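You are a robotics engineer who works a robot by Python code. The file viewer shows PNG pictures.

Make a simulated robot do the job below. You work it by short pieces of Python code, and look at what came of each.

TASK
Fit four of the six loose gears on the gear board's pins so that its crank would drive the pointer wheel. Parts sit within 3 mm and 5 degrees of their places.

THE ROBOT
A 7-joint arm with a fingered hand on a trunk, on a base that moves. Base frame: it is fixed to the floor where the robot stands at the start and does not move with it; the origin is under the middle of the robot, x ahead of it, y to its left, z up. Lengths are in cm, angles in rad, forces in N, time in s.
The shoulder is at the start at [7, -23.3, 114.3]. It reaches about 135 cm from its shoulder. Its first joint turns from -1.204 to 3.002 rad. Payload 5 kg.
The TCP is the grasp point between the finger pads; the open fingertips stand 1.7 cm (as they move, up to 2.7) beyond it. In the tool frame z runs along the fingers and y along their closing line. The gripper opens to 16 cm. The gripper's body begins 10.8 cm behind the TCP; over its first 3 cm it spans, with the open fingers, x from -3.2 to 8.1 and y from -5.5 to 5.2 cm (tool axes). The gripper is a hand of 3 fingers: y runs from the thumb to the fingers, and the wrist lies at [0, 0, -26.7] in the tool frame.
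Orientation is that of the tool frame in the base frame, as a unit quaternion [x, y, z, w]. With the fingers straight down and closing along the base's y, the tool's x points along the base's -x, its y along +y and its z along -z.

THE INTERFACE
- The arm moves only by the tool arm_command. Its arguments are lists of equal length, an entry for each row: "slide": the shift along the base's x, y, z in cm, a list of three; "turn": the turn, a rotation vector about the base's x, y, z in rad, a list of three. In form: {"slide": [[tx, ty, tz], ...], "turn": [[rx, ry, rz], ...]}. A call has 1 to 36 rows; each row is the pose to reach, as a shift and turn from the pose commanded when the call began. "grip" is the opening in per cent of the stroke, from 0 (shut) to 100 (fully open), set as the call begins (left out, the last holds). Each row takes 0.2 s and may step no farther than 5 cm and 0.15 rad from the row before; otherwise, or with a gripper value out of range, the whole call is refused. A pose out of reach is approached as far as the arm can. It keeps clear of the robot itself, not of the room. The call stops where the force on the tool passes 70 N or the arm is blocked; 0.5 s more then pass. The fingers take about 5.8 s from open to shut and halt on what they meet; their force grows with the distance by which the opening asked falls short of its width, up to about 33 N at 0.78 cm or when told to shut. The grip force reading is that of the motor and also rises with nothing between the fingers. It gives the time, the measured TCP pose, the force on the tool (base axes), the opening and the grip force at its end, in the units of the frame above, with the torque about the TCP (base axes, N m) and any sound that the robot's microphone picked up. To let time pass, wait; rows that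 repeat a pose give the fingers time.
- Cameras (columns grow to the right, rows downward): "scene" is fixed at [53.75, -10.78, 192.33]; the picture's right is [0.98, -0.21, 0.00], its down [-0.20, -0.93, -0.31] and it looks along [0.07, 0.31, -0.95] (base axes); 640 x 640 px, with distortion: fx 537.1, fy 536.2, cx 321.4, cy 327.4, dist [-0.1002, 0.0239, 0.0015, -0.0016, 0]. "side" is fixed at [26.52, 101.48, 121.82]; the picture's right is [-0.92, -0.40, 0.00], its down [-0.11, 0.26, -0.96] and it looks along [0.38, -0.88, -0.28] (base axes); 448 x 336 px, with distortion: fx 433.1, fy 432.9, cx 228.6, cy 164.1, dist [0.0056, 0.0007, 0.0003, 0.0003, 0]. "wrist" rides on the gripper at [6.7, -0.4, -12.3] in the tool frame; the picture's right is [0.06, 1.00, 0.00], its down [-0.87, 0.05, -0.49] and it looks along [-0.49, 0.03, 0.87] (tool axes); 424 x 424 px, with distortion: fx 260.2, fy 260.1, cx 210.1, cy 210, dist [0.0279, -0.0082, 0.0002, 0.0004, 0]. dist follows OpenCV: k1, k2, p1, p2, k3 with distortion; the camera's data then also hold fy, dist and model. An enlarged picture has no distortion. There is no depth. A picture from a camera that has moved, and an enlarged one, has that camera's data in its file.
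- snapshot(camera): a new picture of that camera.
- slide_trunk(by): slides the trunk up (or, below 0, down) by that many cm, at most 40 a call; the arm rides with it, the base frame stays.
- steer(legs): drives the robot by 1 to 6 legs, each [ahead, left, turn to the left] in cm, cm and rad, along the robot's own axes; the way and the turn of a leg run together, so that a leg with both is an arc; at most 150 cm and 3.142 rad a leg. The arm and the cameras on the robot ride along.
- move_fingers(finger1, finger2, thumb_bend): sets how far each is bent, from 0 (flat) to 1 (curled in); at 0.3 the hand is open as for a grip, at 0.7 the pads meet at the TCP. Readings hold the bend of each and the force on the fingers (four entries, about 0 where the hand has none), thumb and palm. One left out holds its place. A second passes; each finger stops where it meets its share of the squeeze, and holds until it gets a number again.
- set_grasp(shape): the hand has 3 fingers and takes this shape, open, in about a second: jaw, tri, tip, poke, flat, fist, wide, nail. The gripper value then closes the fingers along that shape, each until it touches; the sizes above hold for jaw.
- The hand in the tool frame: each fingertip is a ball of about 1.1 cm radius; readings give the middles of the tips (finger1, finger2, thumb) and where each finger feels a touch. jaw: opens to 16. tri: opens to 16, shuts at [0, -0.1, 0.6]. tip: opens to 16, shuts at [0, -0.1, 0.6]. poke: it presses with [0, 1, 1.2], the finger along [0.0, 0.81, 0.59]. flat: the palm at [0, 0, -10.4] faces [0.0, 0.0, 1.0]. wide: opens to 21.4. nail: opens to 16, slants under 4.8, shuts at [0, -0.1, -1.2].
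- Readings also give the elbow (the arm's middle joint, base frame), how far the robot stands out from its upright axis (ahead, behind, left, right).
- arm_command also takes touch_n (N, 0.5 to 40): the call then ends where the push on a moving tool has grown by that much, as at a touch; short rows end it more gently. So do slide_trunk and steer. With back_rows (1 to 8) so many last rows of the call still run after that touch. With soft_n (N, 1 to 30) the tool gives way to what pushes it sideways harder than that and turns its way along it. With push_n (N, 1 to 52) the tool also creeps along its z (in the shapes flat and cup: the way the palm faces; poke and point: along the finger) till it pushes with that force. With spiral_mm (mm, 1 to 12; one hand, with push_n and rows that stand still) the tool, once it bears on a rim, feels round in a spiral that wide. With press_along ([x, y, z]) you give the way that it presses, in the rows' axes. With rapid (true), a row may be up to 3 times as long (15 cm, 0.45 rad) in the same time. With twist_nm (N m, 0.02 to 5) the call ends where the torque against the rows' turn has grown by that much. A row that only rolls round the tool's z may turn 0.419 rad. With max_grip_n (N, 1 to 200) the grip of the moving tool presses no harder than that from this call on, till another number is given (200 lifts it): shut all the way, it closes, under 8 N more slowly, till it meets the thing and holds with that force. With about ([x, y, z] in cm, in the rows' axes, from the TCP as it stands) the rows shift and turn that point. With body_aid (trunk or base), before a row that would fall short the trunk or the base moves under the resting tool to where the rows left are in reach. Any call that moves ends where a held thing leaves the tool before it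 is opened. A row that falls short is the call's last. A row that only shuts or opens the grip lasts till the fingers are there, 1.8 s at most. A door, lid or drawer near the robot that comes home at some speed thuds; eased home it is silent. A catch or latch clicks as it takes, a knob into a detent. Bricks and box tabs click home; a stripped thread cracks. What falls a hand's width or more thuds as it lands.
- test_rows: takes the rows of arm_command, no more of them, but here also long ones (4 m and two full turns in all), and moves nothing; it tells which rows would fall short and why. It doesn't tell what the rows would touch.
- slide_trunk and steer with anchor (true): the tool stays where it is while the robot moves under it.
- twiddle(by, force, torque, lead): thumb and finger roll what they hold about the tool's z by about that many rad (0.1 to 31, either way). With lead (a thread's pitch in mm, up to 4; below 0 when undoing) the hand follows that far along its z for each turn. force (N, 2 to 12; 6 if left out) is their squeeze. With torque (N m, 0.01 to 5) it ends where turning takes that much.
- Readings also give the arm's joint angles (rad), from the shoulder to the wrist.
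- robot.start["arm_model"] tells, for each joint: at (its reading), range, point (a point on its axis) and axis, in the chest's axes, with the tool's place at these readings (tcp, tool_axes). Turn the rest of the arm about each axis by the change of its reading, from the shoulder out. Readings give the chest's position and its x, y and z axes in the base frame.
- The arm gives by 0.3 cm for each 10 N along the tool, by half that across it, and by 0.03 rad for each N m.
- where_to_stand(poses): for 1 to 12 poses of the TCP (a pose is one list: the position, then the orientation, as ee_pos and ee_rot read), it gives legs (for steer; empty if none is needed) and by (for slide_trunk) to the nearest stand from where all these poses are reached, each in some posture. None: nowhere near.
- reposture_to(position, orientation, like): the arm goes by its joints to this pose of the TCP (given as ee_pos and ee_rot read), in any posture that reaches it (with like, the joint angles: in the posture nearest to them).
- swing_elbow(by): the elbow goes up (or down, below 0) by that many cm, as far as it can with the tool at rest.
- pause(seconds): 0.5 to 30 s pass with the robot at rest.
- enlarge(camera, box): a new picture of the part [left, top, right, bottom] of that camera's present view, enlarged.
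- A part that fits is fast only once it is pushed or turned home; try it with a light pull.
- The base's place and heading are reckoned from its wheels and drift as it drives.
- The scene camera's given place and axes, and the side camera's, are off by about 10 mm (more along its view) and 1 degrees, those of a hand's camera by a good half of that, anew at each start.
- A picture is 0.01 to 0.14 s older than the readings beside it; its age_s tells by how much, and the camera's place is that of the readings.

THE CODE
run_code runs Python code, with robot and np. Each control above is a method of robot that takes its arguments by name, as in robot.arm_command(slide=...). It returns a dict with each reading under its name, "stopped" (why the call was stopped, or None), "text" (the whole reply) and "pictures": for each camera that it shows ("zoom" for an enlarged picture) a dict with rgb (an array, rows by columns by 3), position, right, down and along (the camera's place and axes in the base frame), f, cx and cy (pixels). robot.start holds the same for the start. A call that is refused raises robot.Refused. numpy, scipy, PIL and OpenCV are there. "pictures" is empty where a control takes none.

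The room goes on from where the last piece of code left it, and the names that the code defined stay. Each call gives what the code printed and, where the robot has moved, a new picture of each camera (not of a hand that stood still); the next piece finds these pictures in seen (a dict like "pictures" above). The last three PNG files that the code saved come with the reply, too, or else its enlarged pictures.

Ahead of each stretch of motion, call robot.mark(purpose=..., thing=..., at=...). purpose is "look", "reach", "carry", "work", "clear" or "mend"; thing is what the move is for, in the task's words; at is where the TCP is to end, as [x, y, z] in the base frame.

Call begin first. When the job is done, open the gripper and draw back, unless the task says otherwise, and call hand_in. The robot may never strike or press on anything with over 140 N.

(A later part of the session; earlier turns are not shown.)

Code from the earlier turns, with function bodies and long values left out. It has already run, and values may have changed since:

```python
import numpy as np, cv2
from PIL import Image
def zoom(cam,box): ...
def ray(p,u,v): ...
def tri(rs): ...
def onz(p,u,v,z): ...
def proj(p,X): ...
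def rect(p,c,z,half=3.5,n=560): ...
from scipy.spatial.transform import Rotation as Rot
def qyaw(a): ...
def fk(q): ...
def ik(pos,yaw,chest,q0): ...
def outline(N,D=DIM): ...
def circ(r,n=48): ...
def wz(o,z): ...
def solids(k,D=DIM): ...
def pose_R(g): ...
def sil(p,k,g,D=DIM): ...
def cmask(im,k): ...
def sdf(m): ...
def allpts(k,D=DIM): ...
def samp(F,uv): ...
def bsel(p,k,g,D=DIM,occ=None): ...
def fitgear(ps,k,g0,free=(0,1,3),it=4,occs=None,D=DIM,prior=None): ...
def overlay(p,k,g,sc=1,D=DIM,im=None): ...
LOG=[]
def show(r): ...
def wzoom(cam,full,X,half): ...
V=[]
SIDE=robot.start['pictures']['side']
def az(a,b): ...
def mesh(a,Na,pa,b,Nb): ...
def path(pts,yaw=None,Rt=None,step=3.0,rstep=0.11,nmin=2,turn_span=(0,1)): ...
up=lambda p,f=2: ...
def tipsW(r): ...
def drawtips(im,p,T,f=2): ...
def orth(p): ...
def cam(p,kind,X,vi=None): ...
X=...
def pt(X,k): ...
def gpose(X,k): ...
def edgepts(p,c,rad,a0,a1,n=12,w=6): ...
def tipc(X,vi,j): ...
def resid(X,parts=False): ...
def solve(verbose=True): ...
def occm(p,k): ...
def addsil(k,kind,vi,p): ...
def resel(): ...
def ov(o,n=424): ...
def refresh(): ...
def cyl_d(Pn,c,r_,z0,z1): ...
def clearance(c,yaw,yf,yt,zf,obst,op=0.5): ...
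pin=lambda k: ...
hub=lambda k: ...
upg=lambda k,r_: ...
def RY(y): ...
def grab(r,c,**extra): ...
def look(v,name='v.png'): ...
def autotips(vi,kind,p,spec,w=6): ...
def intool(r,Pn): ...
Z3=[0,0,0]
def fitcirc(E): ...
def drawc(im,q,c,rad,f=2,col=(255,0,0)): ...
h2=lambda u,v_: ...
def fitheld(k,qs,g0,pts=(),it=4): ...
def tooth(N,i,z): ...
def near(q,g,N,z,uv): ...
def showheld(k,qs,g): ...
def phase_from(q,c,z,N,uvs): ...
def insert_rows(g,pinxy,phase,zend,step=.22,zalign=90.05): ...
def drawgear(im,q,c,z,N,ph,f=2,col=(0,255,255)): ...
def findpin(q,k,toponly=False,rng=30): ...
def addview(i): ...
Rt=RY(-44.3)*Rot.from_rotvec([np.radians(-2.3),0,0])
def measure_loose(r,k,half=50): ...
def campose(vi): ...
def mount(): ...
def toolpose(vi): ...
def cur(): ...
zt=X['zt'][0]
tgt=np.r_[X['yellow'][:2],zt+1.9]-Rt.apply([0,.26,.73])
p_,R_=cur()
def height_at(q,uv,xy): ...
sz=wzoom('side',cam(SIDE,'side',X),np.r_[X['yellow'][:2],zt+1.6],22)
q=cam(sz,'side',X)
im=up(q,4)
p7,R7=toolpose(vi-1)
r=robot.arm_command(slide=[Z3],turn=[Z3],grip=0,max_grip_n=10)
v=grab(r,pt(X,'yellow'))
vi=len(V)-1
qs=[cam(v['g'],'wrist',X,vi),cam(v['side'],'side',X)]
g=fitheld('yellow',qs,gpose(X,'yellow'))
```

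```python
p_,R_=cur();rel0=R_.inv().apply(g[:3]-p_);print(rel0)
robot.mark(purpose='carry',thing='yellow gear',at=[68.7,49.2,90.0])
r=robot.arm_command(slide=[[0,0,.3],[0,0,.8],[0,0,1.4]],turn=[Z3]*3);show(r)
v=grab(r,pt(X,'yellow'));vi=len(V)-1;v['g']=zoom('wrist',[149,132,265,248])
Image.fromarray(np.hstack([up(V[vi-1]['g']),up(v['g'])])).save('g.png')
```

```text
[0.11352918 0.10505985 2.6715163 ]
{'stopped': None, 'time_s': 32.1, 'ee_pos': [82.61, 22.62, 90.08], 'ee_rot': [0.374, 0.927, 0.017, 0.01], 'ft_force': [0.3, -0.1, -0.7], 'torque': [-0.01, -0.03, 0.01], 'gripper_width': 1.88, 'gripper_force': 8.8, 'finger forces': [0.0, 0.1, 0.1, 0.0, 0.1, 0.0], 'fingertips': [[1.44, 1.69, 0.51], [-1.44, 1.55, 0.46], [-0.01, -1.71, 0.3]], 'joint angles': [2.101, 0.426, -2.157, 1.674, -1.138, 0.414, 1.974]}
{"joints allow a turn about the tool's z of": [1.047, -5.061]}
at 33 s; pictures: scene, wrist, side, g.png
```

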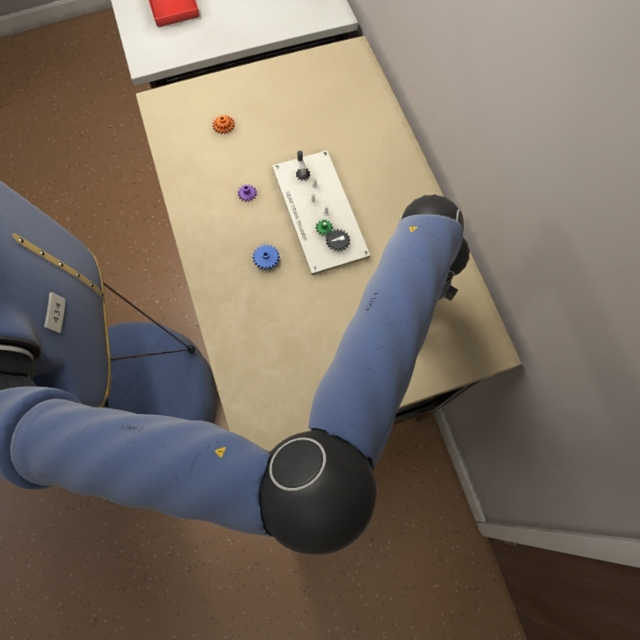

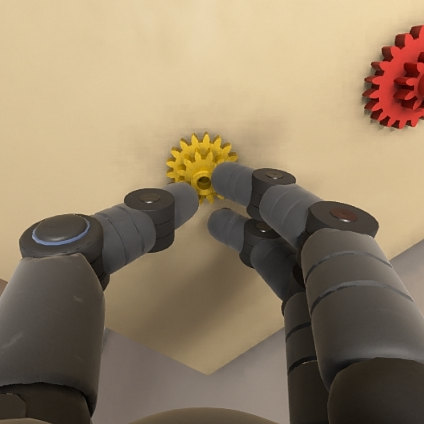

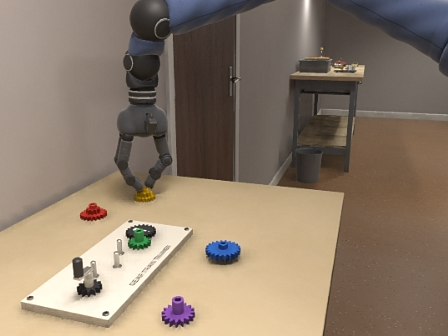

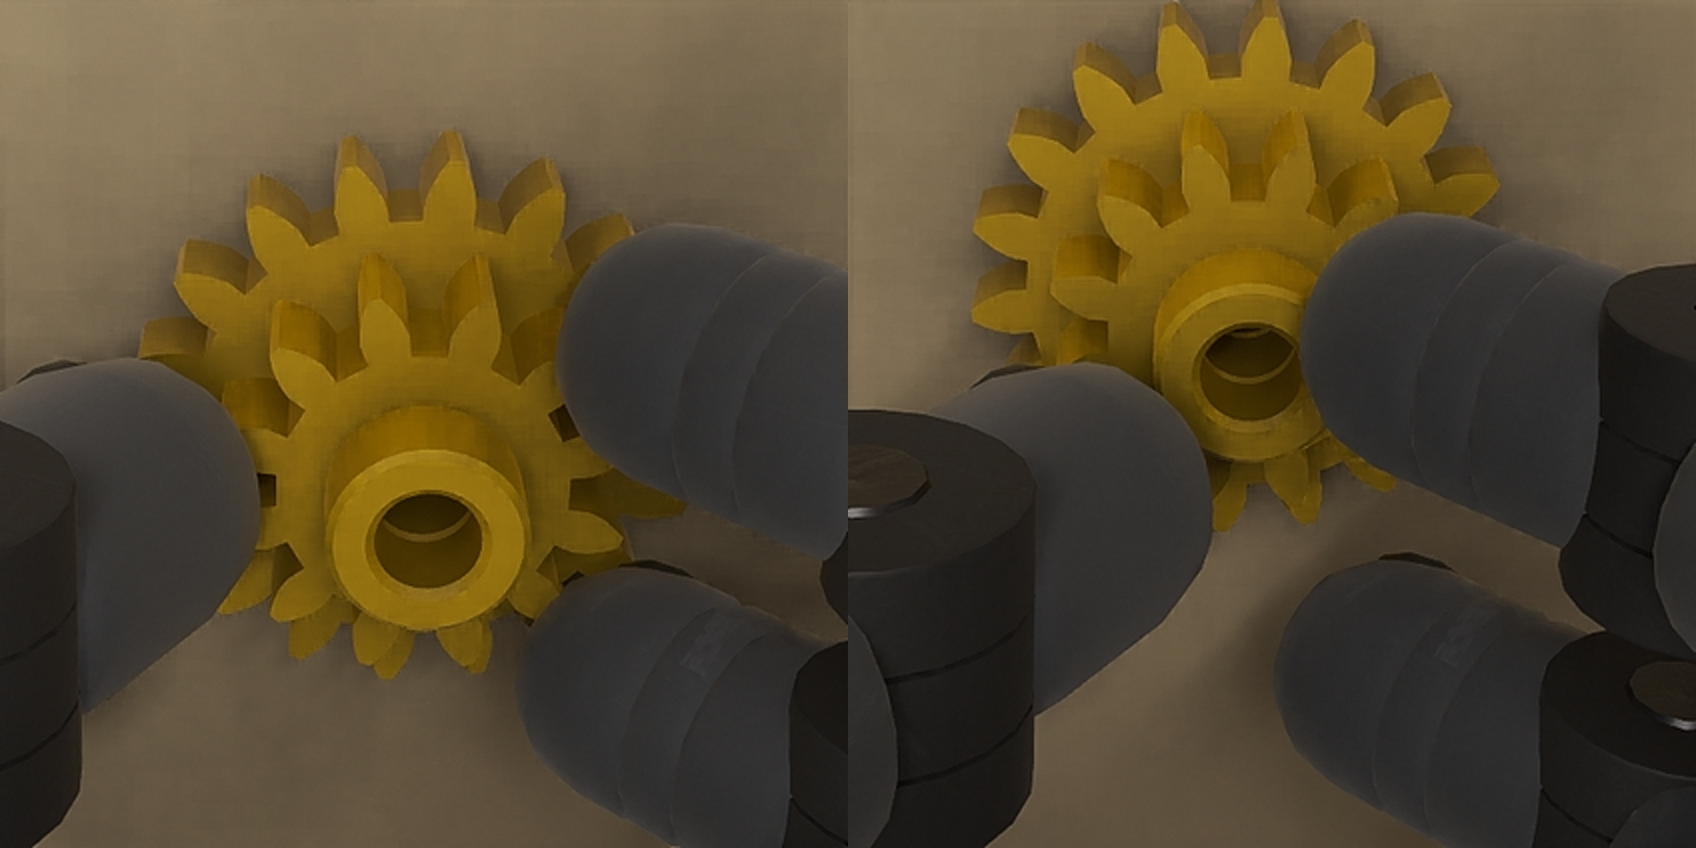

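```python
robot.mark(purpose='mend',thing='yellow gear',at=[82.5,22.7,87.5])
r=robot.set_grasp(shape='nail');show(r)
r=robot.arm_command(slide=[[0,0,.02*i] for i in range(1,22)],turn=[Z3]*21,grip=22);show(r)
v=grab(r,pt(X,'yellow')+[0,0,1]);vi=len(V)-1;look(v)
```

```text
{'stopped': None, 'time_s': 33.6, 'ee_pos': [82.6, 22.61, 90.05], 'ee_rot': [0.376, 0.927, 0.017, 0.01], 'ft_force': [-0.8, 0.6, -0.4], 'torque': [-0.01, 0.0, 0.01], 'gripper_width': 15.93, 'gripper_force': 0.0, 'finger forces': [0.1, 0.1, 0.0, 0.0, 0.0, 0.0], 'fingertips': [[1.45, 8.43, 0.89], [-1.53, 8.2, 1.03], [-0.04, -8.71, 0.7]], 'joint angles': [2.101, 0.426, -2.157, 1.674, -1.138, 0.414, 1.974]}
{'stopped': None, 'time_s': 40.3, 'ee_pos': [82.63, 22.64, 90.24], 'ee_rot': [0.376, 0.927, 0.017, 0.01], 'ft_force': [0.0, -0.4, 0.0], 'torque': [0.0, 0.02, 0.01], 'gripper_width': 3.62, 'gripper_force': 0.0, 'finger forces': [0.0, 0.1, 0.0, 0.1, 0.0, 0.0], 'fingertips': [[1.5, 2.82, -1.21], [-1.47, 2.73, -1.14], [-0.02, -3.0, -1.3]], 'joint angles': [2.103, 0.426, -2.155, 1.674, -1.141, 0.417, 1.974]}
{"joints allow a turn about the tool's z of": [1.047, -5.061]}
at 40 s; pictures: scene, wrist, side, v.png
```

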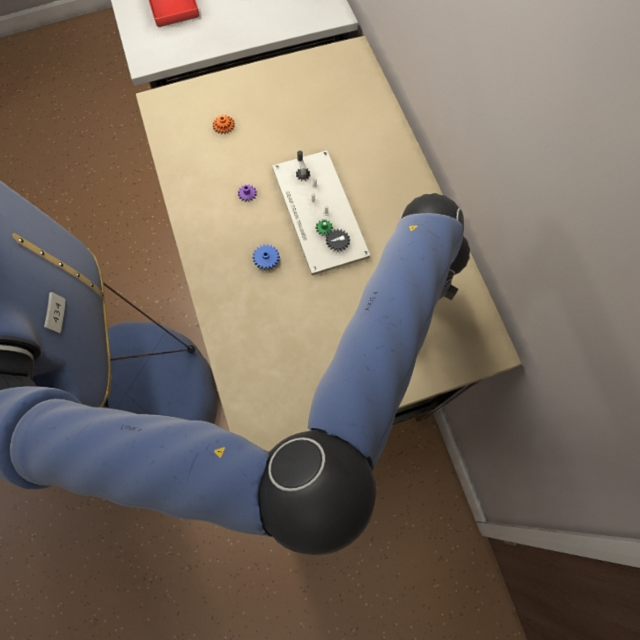

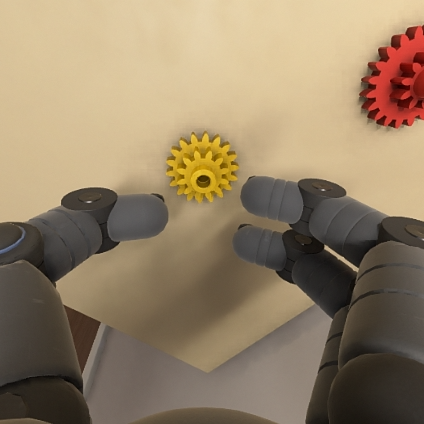

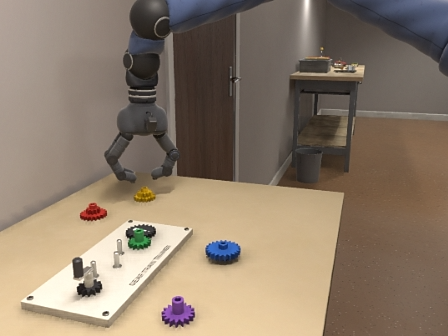

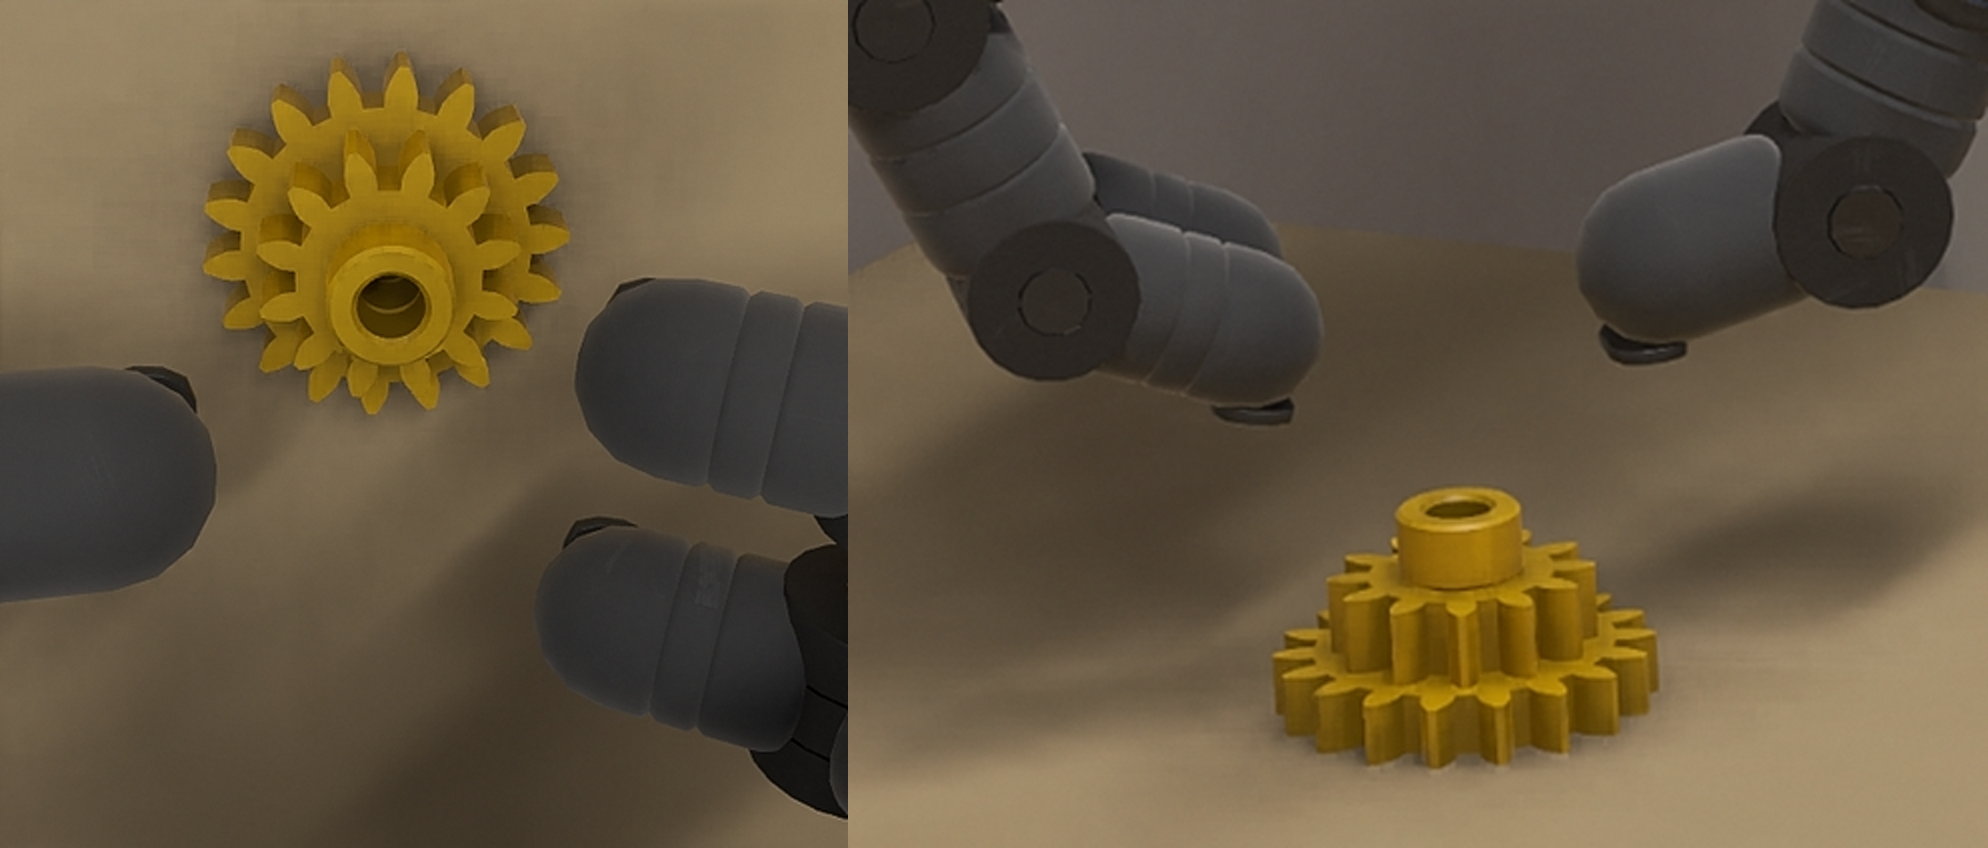

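```python
v['g']=zoom('wrist',[147,112,259,224]);v['red']=zoom('wrist',[314,20,424,130]);addsil('red','wrist',vi,v['red'])
for _ in range(2): resel();solve(False)
qs=[cam(v['g'],'wrist',X,vi),cam(v['side'],'side',X)]
g,e,n=fitgear(qs[:1],'yellow',np.r_[g[:2],X['zt'],g[3],0,0],occs=[occm(qs[0],'yellow')]);print(g,np.degrees(g[3]),e,X['n%d'%vi]);showheld('yellow',qs,g)
p_,R_=cur();print(p_)
sa=wzoom('side',cam(SIDE,'side',X),p_+[0,0,.6],22)
Image.fromarray(np.clip(up(sa,4)*1.5,0,255).astype(np.uint8)).save('s.png')
q=cam(sa,'side',X)
for t in ([2,2.15,0],[1.5,2.15,0],[.5,-2.25,0],[1.5,2.8,-1.2],[0,-3,-1.3]): print(t,(proj(q,p_+R_.apply(t))+.5)*4)
```

```text
[81.97486586 23.12886273 85.85322172  1.64974925  0.          0.        ] 94.52366918129829 0.9265257867311779 [ 6.43377045e-03  5.98590722e-03 -8.77208206e-03  1.69986255e-05
 -7.63568288e-06 -9.95628998e-06]
[82.55212623 22.5973673  90.36562199]
[2, 2.15, 0] [[584.15168771 915.08818883]]
[1.5, 2.15, 0] [[567.73313459 887.88936414]]
[0.5, -2.25, 0] [[1309.38892549  776.19560832]]
[1.5, 2.8, -1.2] [[446.84079048 691.21058671]]
[0, -3, -1.3] [[1418.99906208  525.20952729]]
at 40 s; pictures: g.png, s.png
```

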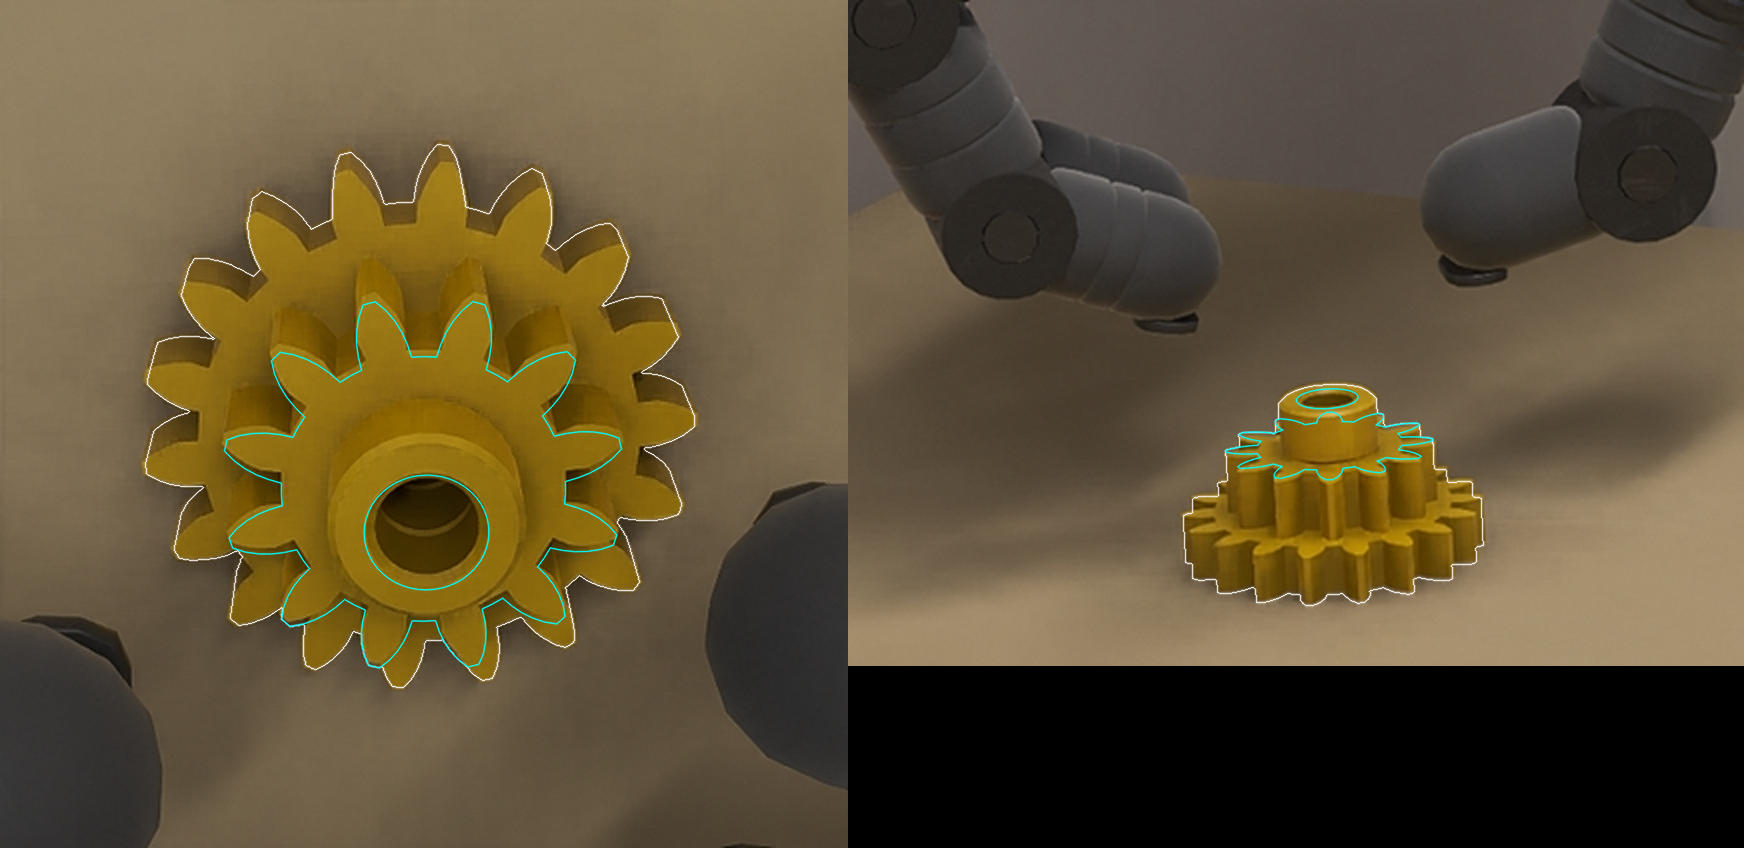

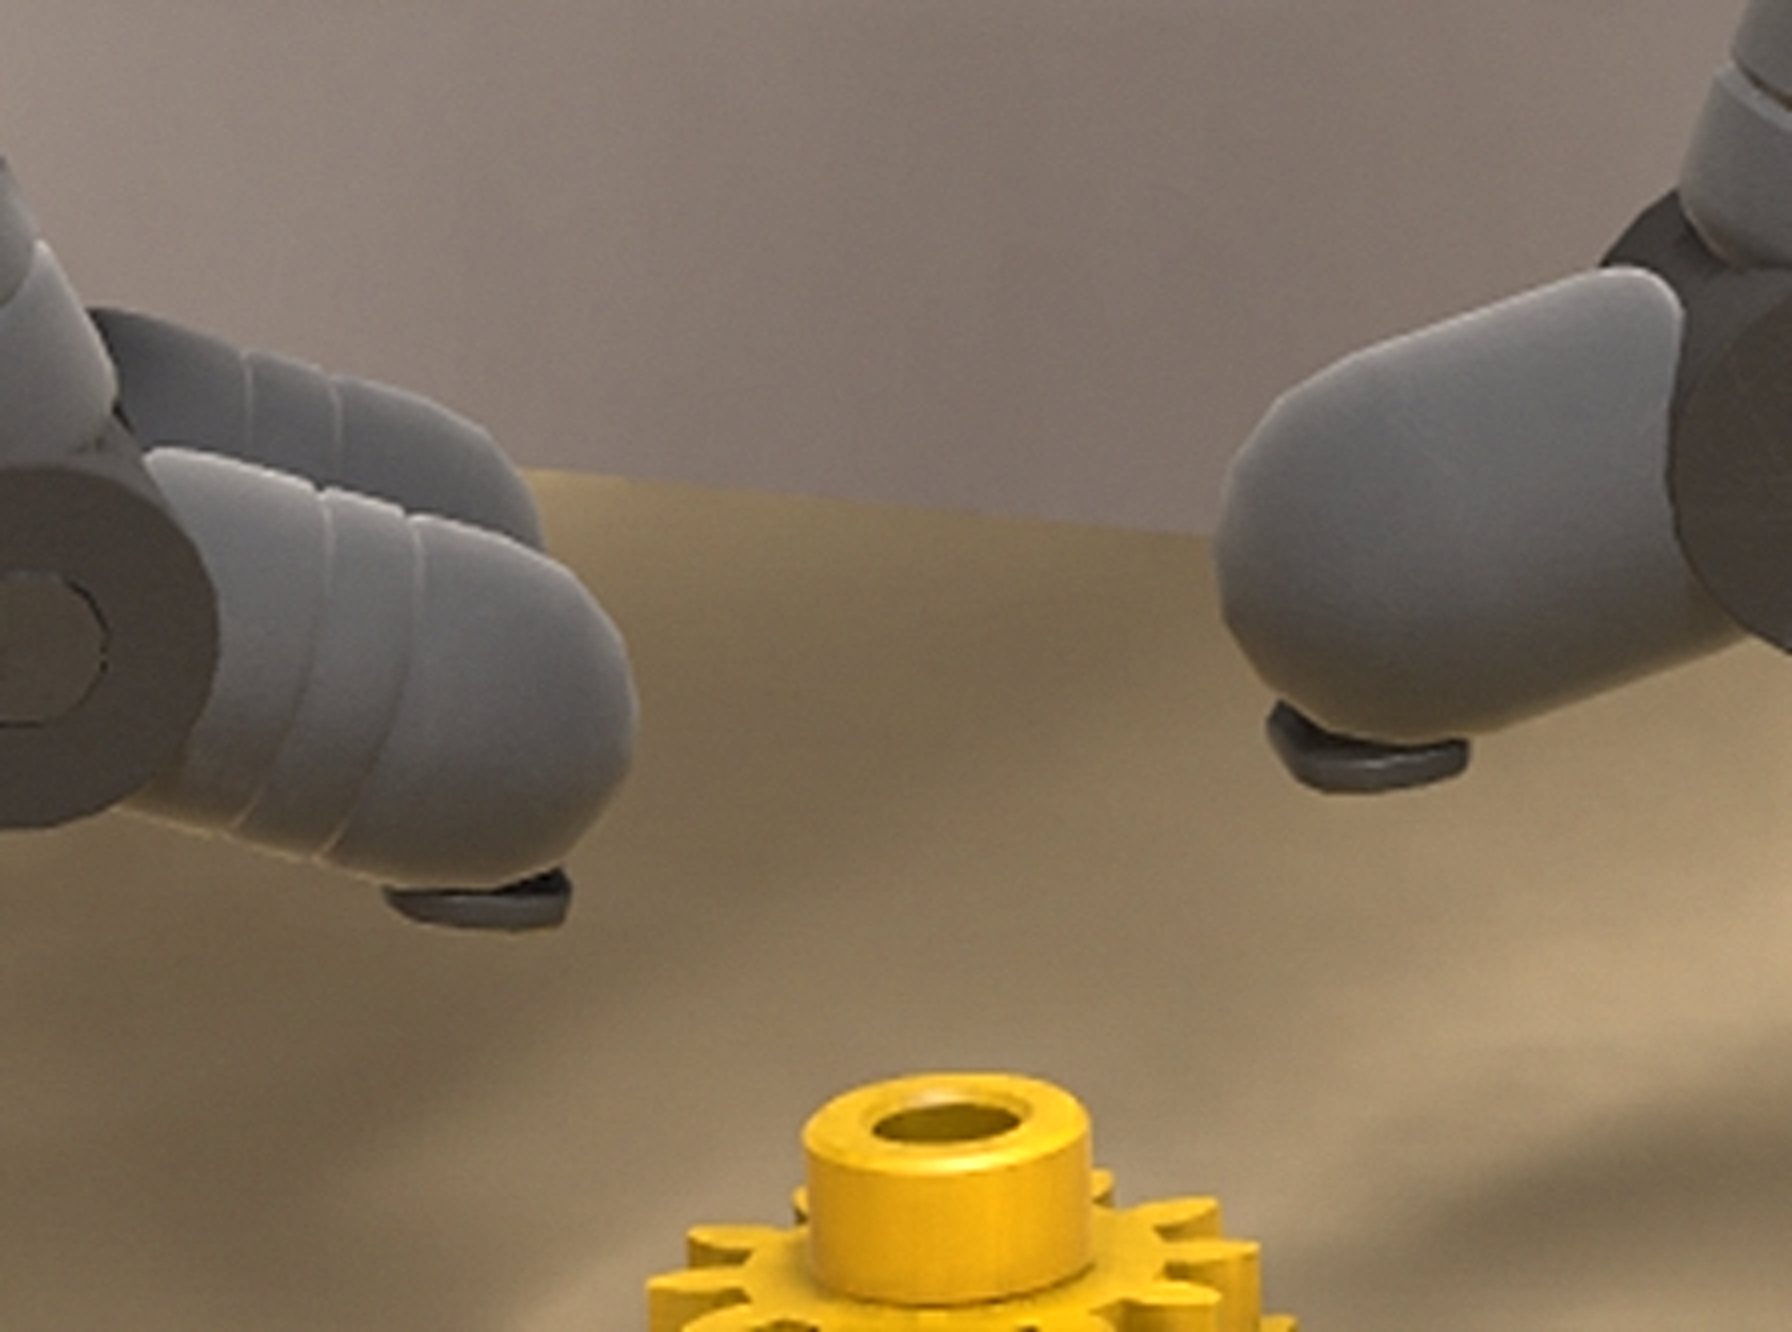

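```python
zt=X['zt'][0];Rt=RY(-40.5)
tgt=np.r_[g[:2],zt+1.05]-Rt.apply([0,.14,0]);print(tgt)
robot.mark(purpose='mend',thing='yellow gear',at=tgt.round(2).tolist())
r=robot.arm_command(**path([tgt+[0,0,2.2],tgt],Rt=Rt,step=.6,turn_span=(0,.5)),touch_n=3,grip=20);show(r)
def look_near(r,k,g0,ref=None,box=[149,145,265,261]):
    v=grab(r,g0[:3]+[0,0,2]);vi=len(V)-1;v['g']=zoom('wrist',box)
    if ref:
        v[ref]=wzoom('wrist',cam(v['full'],'wrist',X,vi),pt(X,ref)-[0,0,2],55);addsil(ref,'wrist',vi,v[ref])
        for _ in range(2): resel();solve(False)
    qs=[cam(v['g'],'wrist',X,vi),cam(v['side'],'side',X)]
    g=fitheld(k,qs,g0);showheld(k,qs,g);p_,R_=toolpose(vi);print('tool',p_.round(2),'gear in tool',R_.inv().apply(g[:3]-p_).round(2))
    return v,vi,g
v,vi,g=look_near(r,'yellow',g,'red')
```

```text
[81.88394313 23.0224059  86.90322172]
{'stopped': None, 'time_s': 42.4, 'ee_pos': [81.88, 23.01, 86.98], 'ee_rot': [0.348, 0.937, 0.0, 0.001], 'ft_force': [-0.9, -0.8, -0.2], 'torque': [-0.01, 0.0, 0.02], 'gripper_width': 3.2, 'gripper_force': 0.1, 'finger forces': [0.1, 0.0, 0.0, 0.0, 0.0, 0.1], 'fingertips': [[1.56, 2.59, -1.16], [-1.53, 2.58, -1.22], [0.0, -2.77, -1.27]], 'joint angles': [2.072, 0.4, -2.18, 1.67, -1.127, 0.41, 1.932]}
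{"joints allow a turn about the tool's z of": [1.047, -5.061]}
yellow pos [81.964 23.19  85.925] phase,tilt [ 9.469e+01 -8.000e-02 -5.400e-01] sd [0.014 0.015 0.024] [0.33 0.64 0.59] [189, 189]
tool [81.91 23.04 86.92] gear in tool [0.06 0.15 0.99]
at 42 s; pictures: scene, wrist, side, g.png
```

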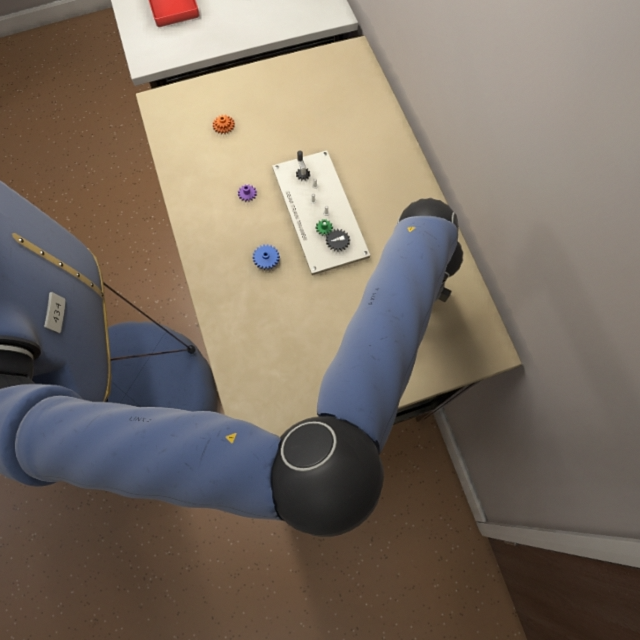

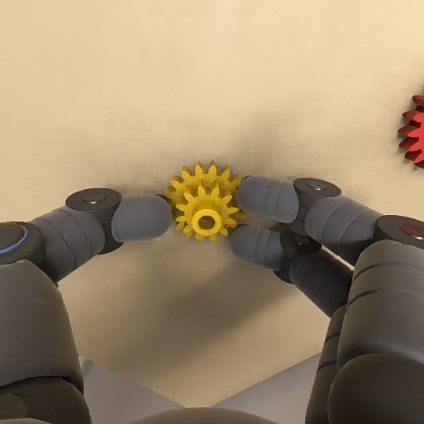

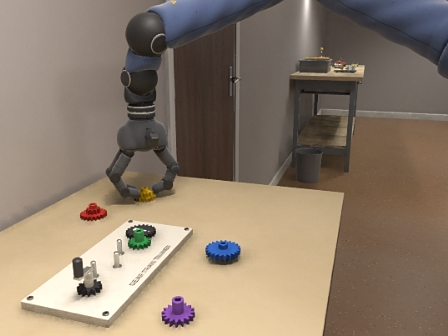

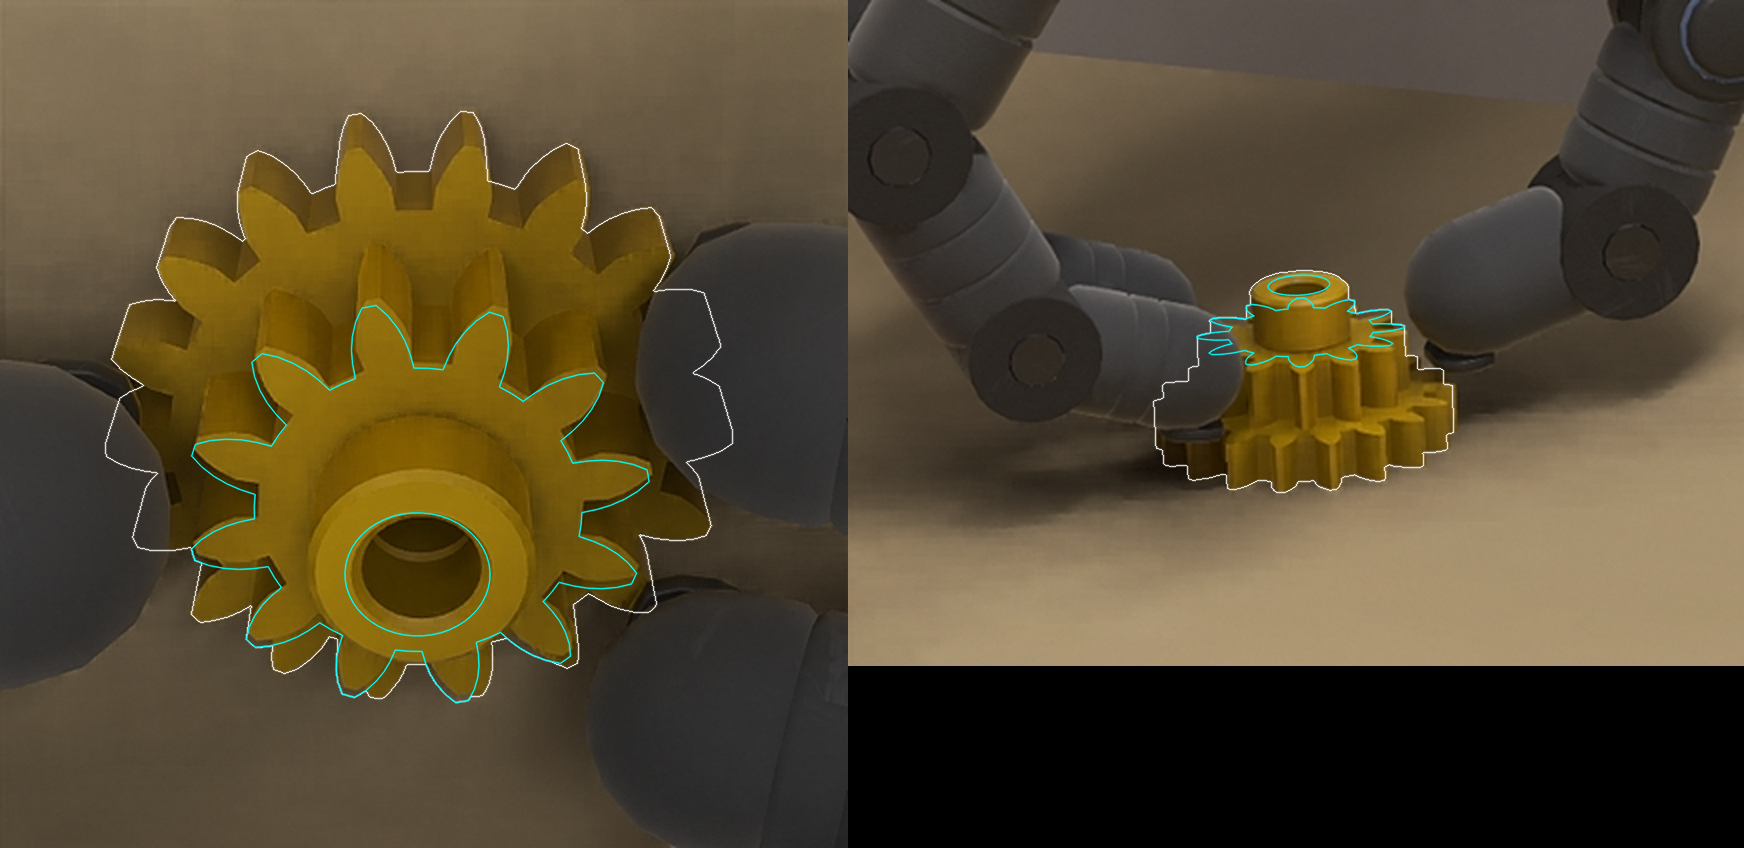

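```python
r=robot.arm_command(slide=[Z3]*4,turn=[Z3]*4,push_n=3);show(r)
if r['ee_pos'][2]>zt+.55:
    r=robot.arm_command(slide=[Z3]*6,turn=[Z3]*6,push_n=3,grip=0,max_grip_n=5);show(r)
v,vi,g=look_near(r,'yellow',g,'red')
```

```text
{'stopped': None, 'time_s': 43.4, 'ee_pos': [81.81, 22.9, 86.67], 'ee_rot': [0.348, 0.937, 0.001, 0.002], 'ft_force': [-0.4, -0.4, 1.8], 'torque': [0.01, -0.03, 0.01], 'gripper_width': 3.21, 'gripper_force': 0.1, 'finger forces': [0.8, 0.8, 0.0, 0.0, 0.6, 0.1], 'fingertips': [[1.56, 2.59, -1.16], [-1.53, 2.58, -1.22], [0.0, -2.77, -1.27]], 'joint angles': [2.068, 0.4, -2.18, 1.67, -1.126, 0.405, 1.932]}
{'mean force': [-0.09, -0.17, 0.78], 'touch': [[0.92, 1.86, -0.13], [-1.2, 1.94, -0.08], [0.24, -2.02, -0.15]], "joints allow a turn about the tool's z of": [1.047, -5.061]}
{'stopped': None, 'time_s': 45.1, 'ee_pos': [81.84, 22.9, 86.65], 'ee_rot': [0.348, 0.937, 0.001, 0.002], 'ft_force': [0.9, 0.3, 2.7], 'torque': [0.01, 0.02, -0.01], 'gripper_width': 2.51, 'gripper_force': 5.2, 'finger forces': [1.8, 2.8, 0.0, 0.1, 3.6, 0.0], 'fingertips': [[1.51, 2.28, -1.19], [-1.42, 2.28, -1.16], [-0.01, -2.41, -1.26]], 'joint angles': [2.068, 0.4, -2.18, 1.67, -1.126, 0.405, 1.932]}
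{'mean force': [0.46, 0.24, 2.64], 'touch': [[1.32, 1.49, -0.77], [-1.26, 1.5, -0.62], [-0.03, -1.62, -0.85]], "joints allow a turn about the tool's z of": [1.047, -5.061]}
yellow pos [81.974 23.152 85.913] phase,tilt [95.46 -0.33 -0.37] sd [0.015 0.015 0.024] [0.35 0.68 0.58] [155, 177]
tool [81.91 23.   86.65] gear in tool [0.05 0.16 0.74]
at 45 s; pictures: scene, wrist, side, g.png
```

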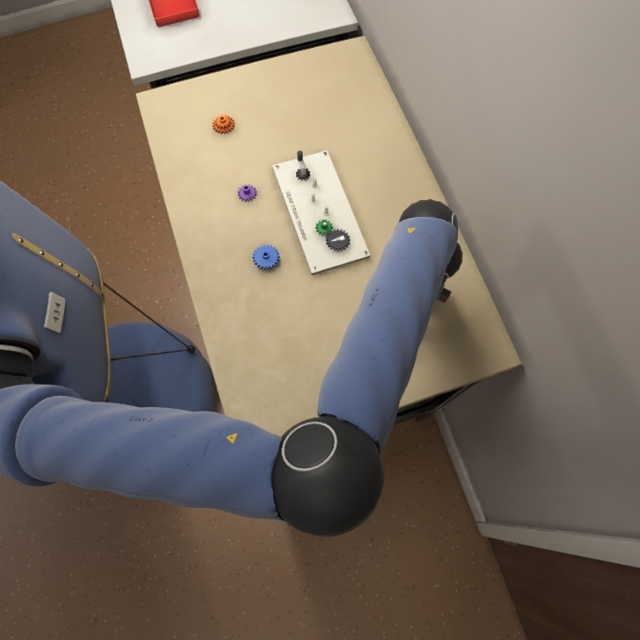

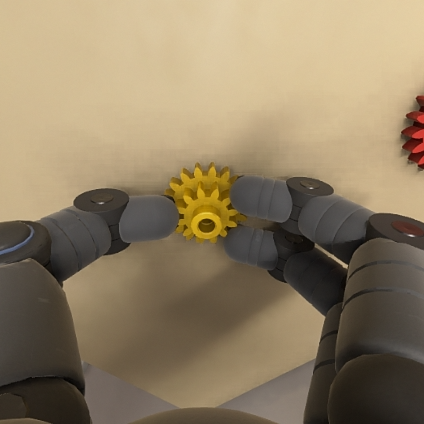

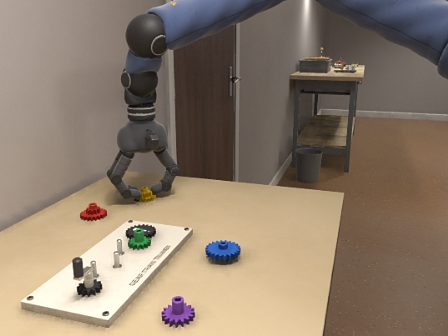

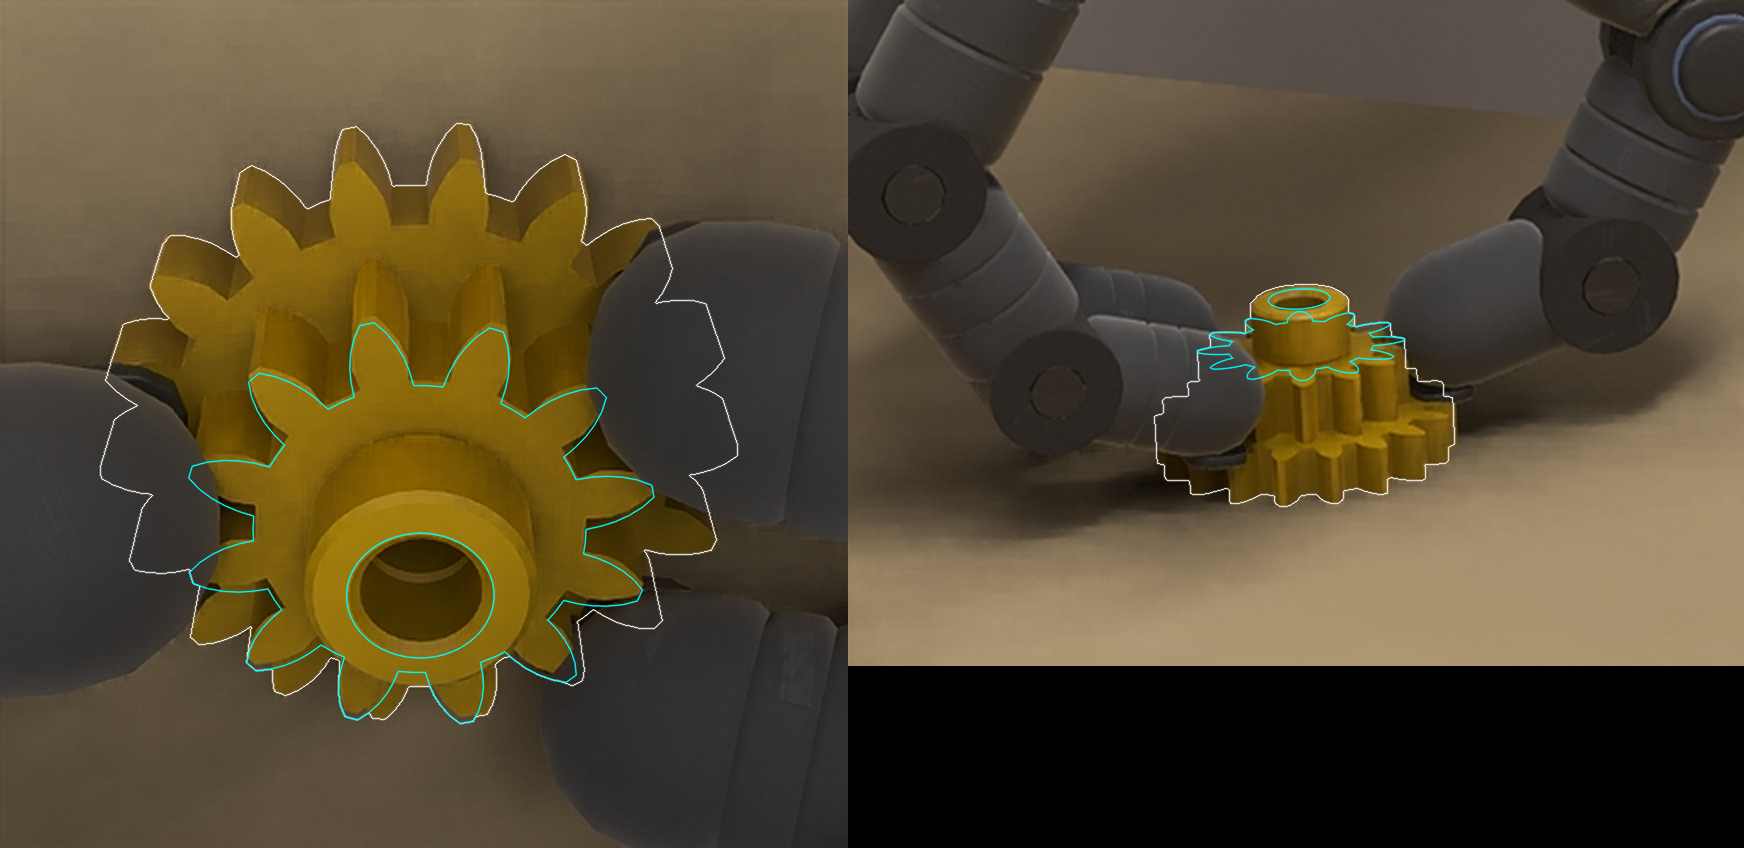

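```python
robot.mark(purpose='carry',thing='yellow gear',at=[68.8,49.2,88.1])
r=robot.arm_command(slide=[[0,0,.3],[0,0,.8],[0,0,1.4]],turn=[Z3]*3);show(r)
g1=g.copy();g1[2]+=1.35
v,vi,g=look_near(r,'yellow',g1,'red')
```

```text
{'stopped': None, 'time_s': 46.1, 'ee_pos': [81.94, 22.94, 87.9], 'ee_rot': [0.348, 0.937, 0.001, 0.002], 'ft_force': [0.4, 1.4, -0.2], 'torque': [0.04, -0.01, 0.01], 'gripper_width': 2.46, 'gripper_force': 5.2, 'finger forces': [2.1, 1.7, 0.0, 0.1, 4.0, 0.1], 'fingertips': [[1.51, 2.28, -1.19], [-1.42, 2.28, -1.16], [-0.07, -2.36, -1.33]], 'joint angles': [2.08, 0.4, -2.171, 1.669, -1.14, 0.419, 1.929]}
{'touch': [[1.37, 1.4, -1.05], [-1.1, 1.34, -1.07], [0.18, -1.52, -1.15]], "joints allow a turn about the tool's z of": [1.047, -5.061]}
yellow pos [81.892 23.141 87.147] phase,tilt [95.08 -2.38  0.48] sd [0.016 0.015 0.026] [0.36 0.76 0.65] [160, 173]
tool [81.84 23.01 87.98] gear in tool [0.04 0.13 0.83]
at 46 s; pictures: scene, wrist, side, g.png
```

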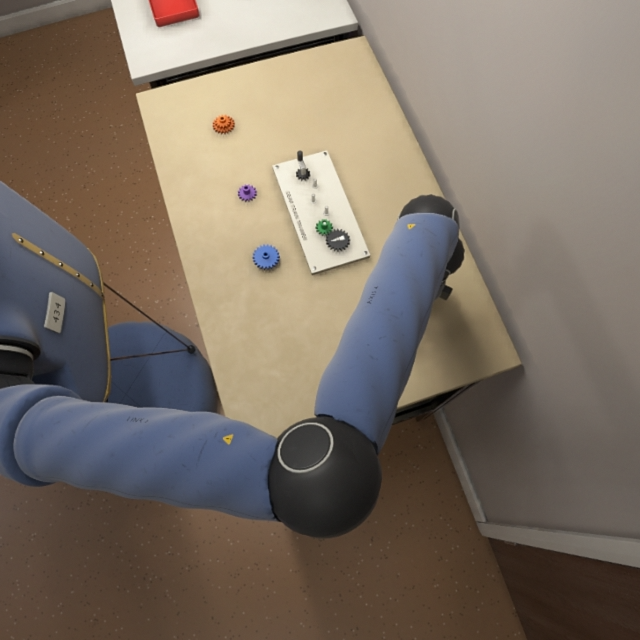

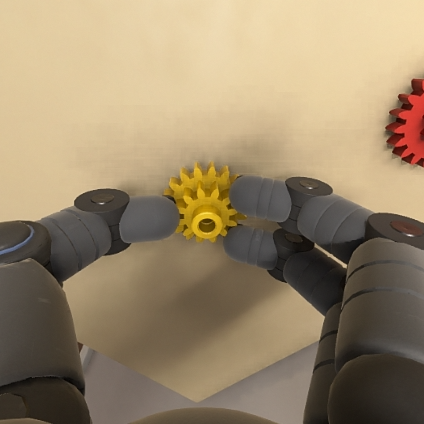

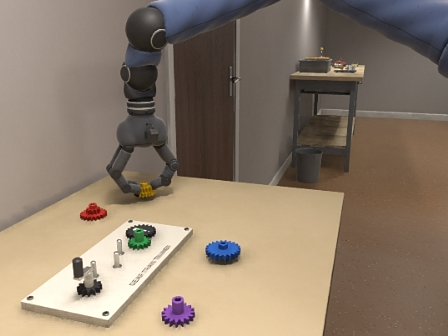

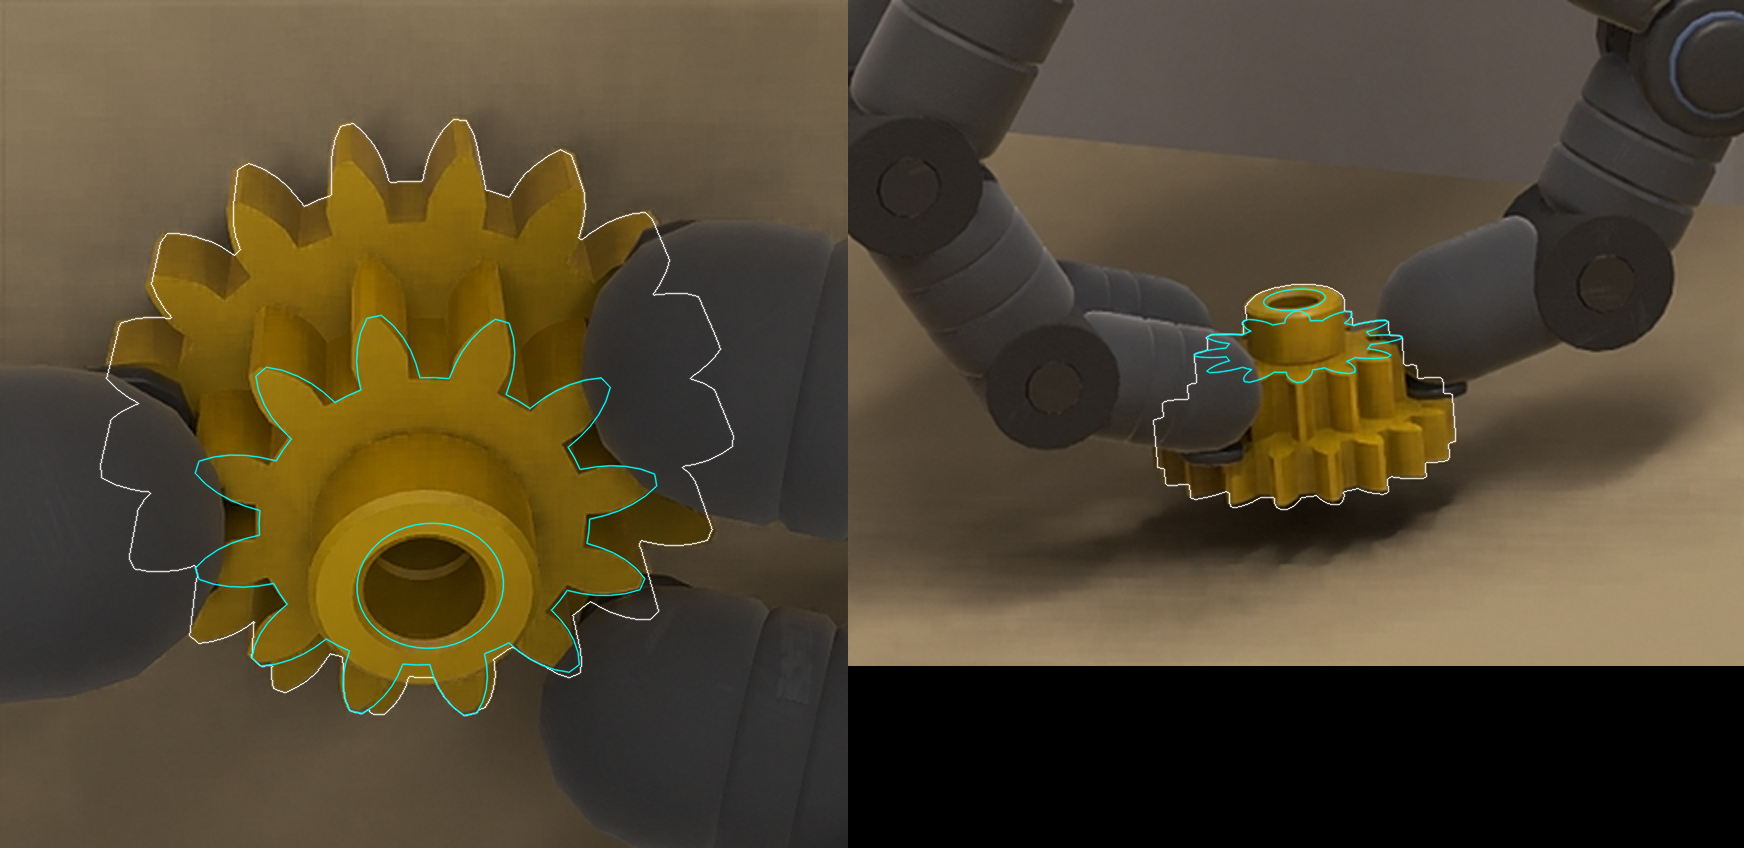

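```python
yaw=-69.6;p0,_=cur()
tgt=np.r_[X['p3'],91.3]-RY(yaw).apply([.05,.16,0])
r=robot.arm_command(**path([[p0[0],p0[1],93],tgt+[0,0,2.2],tgt],yaw=yaw,step=2.6,turn_span=(.1,.9)));show(r)
v=grab(r,np.r_[X['p3'],90.6]);vi=len(V)-1;v['g']=zoom('wrist',[149,145,265,261]);look(v)
```

```text
{'stopped': None, 'time_s': 50.1, 'ee_pos': [68.85, 48.99, 91.34], 'ee_rot': [0.568, 0.823, 0.0, -0.003], 'ft_force': [0.8, 0.0, 1.0], 'torque': [-0.01, 0.0, 0.01], 'gripper_width': 2.38, 'gripper_force': 4.8, 'finger forces': [1.7, 1.8, 0.1, 0.0, 3.5, 0.0], 'fingertips': [[1.5, 2.16, -1.24], [-1.49, 2.22, -1.18], [-0.05, -2.45, -1.29]], 'joint angles': [2.044, 0.112, -1.895, 1.744, -1.222, 0.415, 2.834]}
{'touch': [[1.32, 1.35, -1.1], [-1.06, 1.37, -1.12], [0.03, -1.43, -1.13]], "joints allow a turn about the tool's z of": [0.175, -6.109]}
at 50 s; pictures: scene, wrist, side, v.png
```

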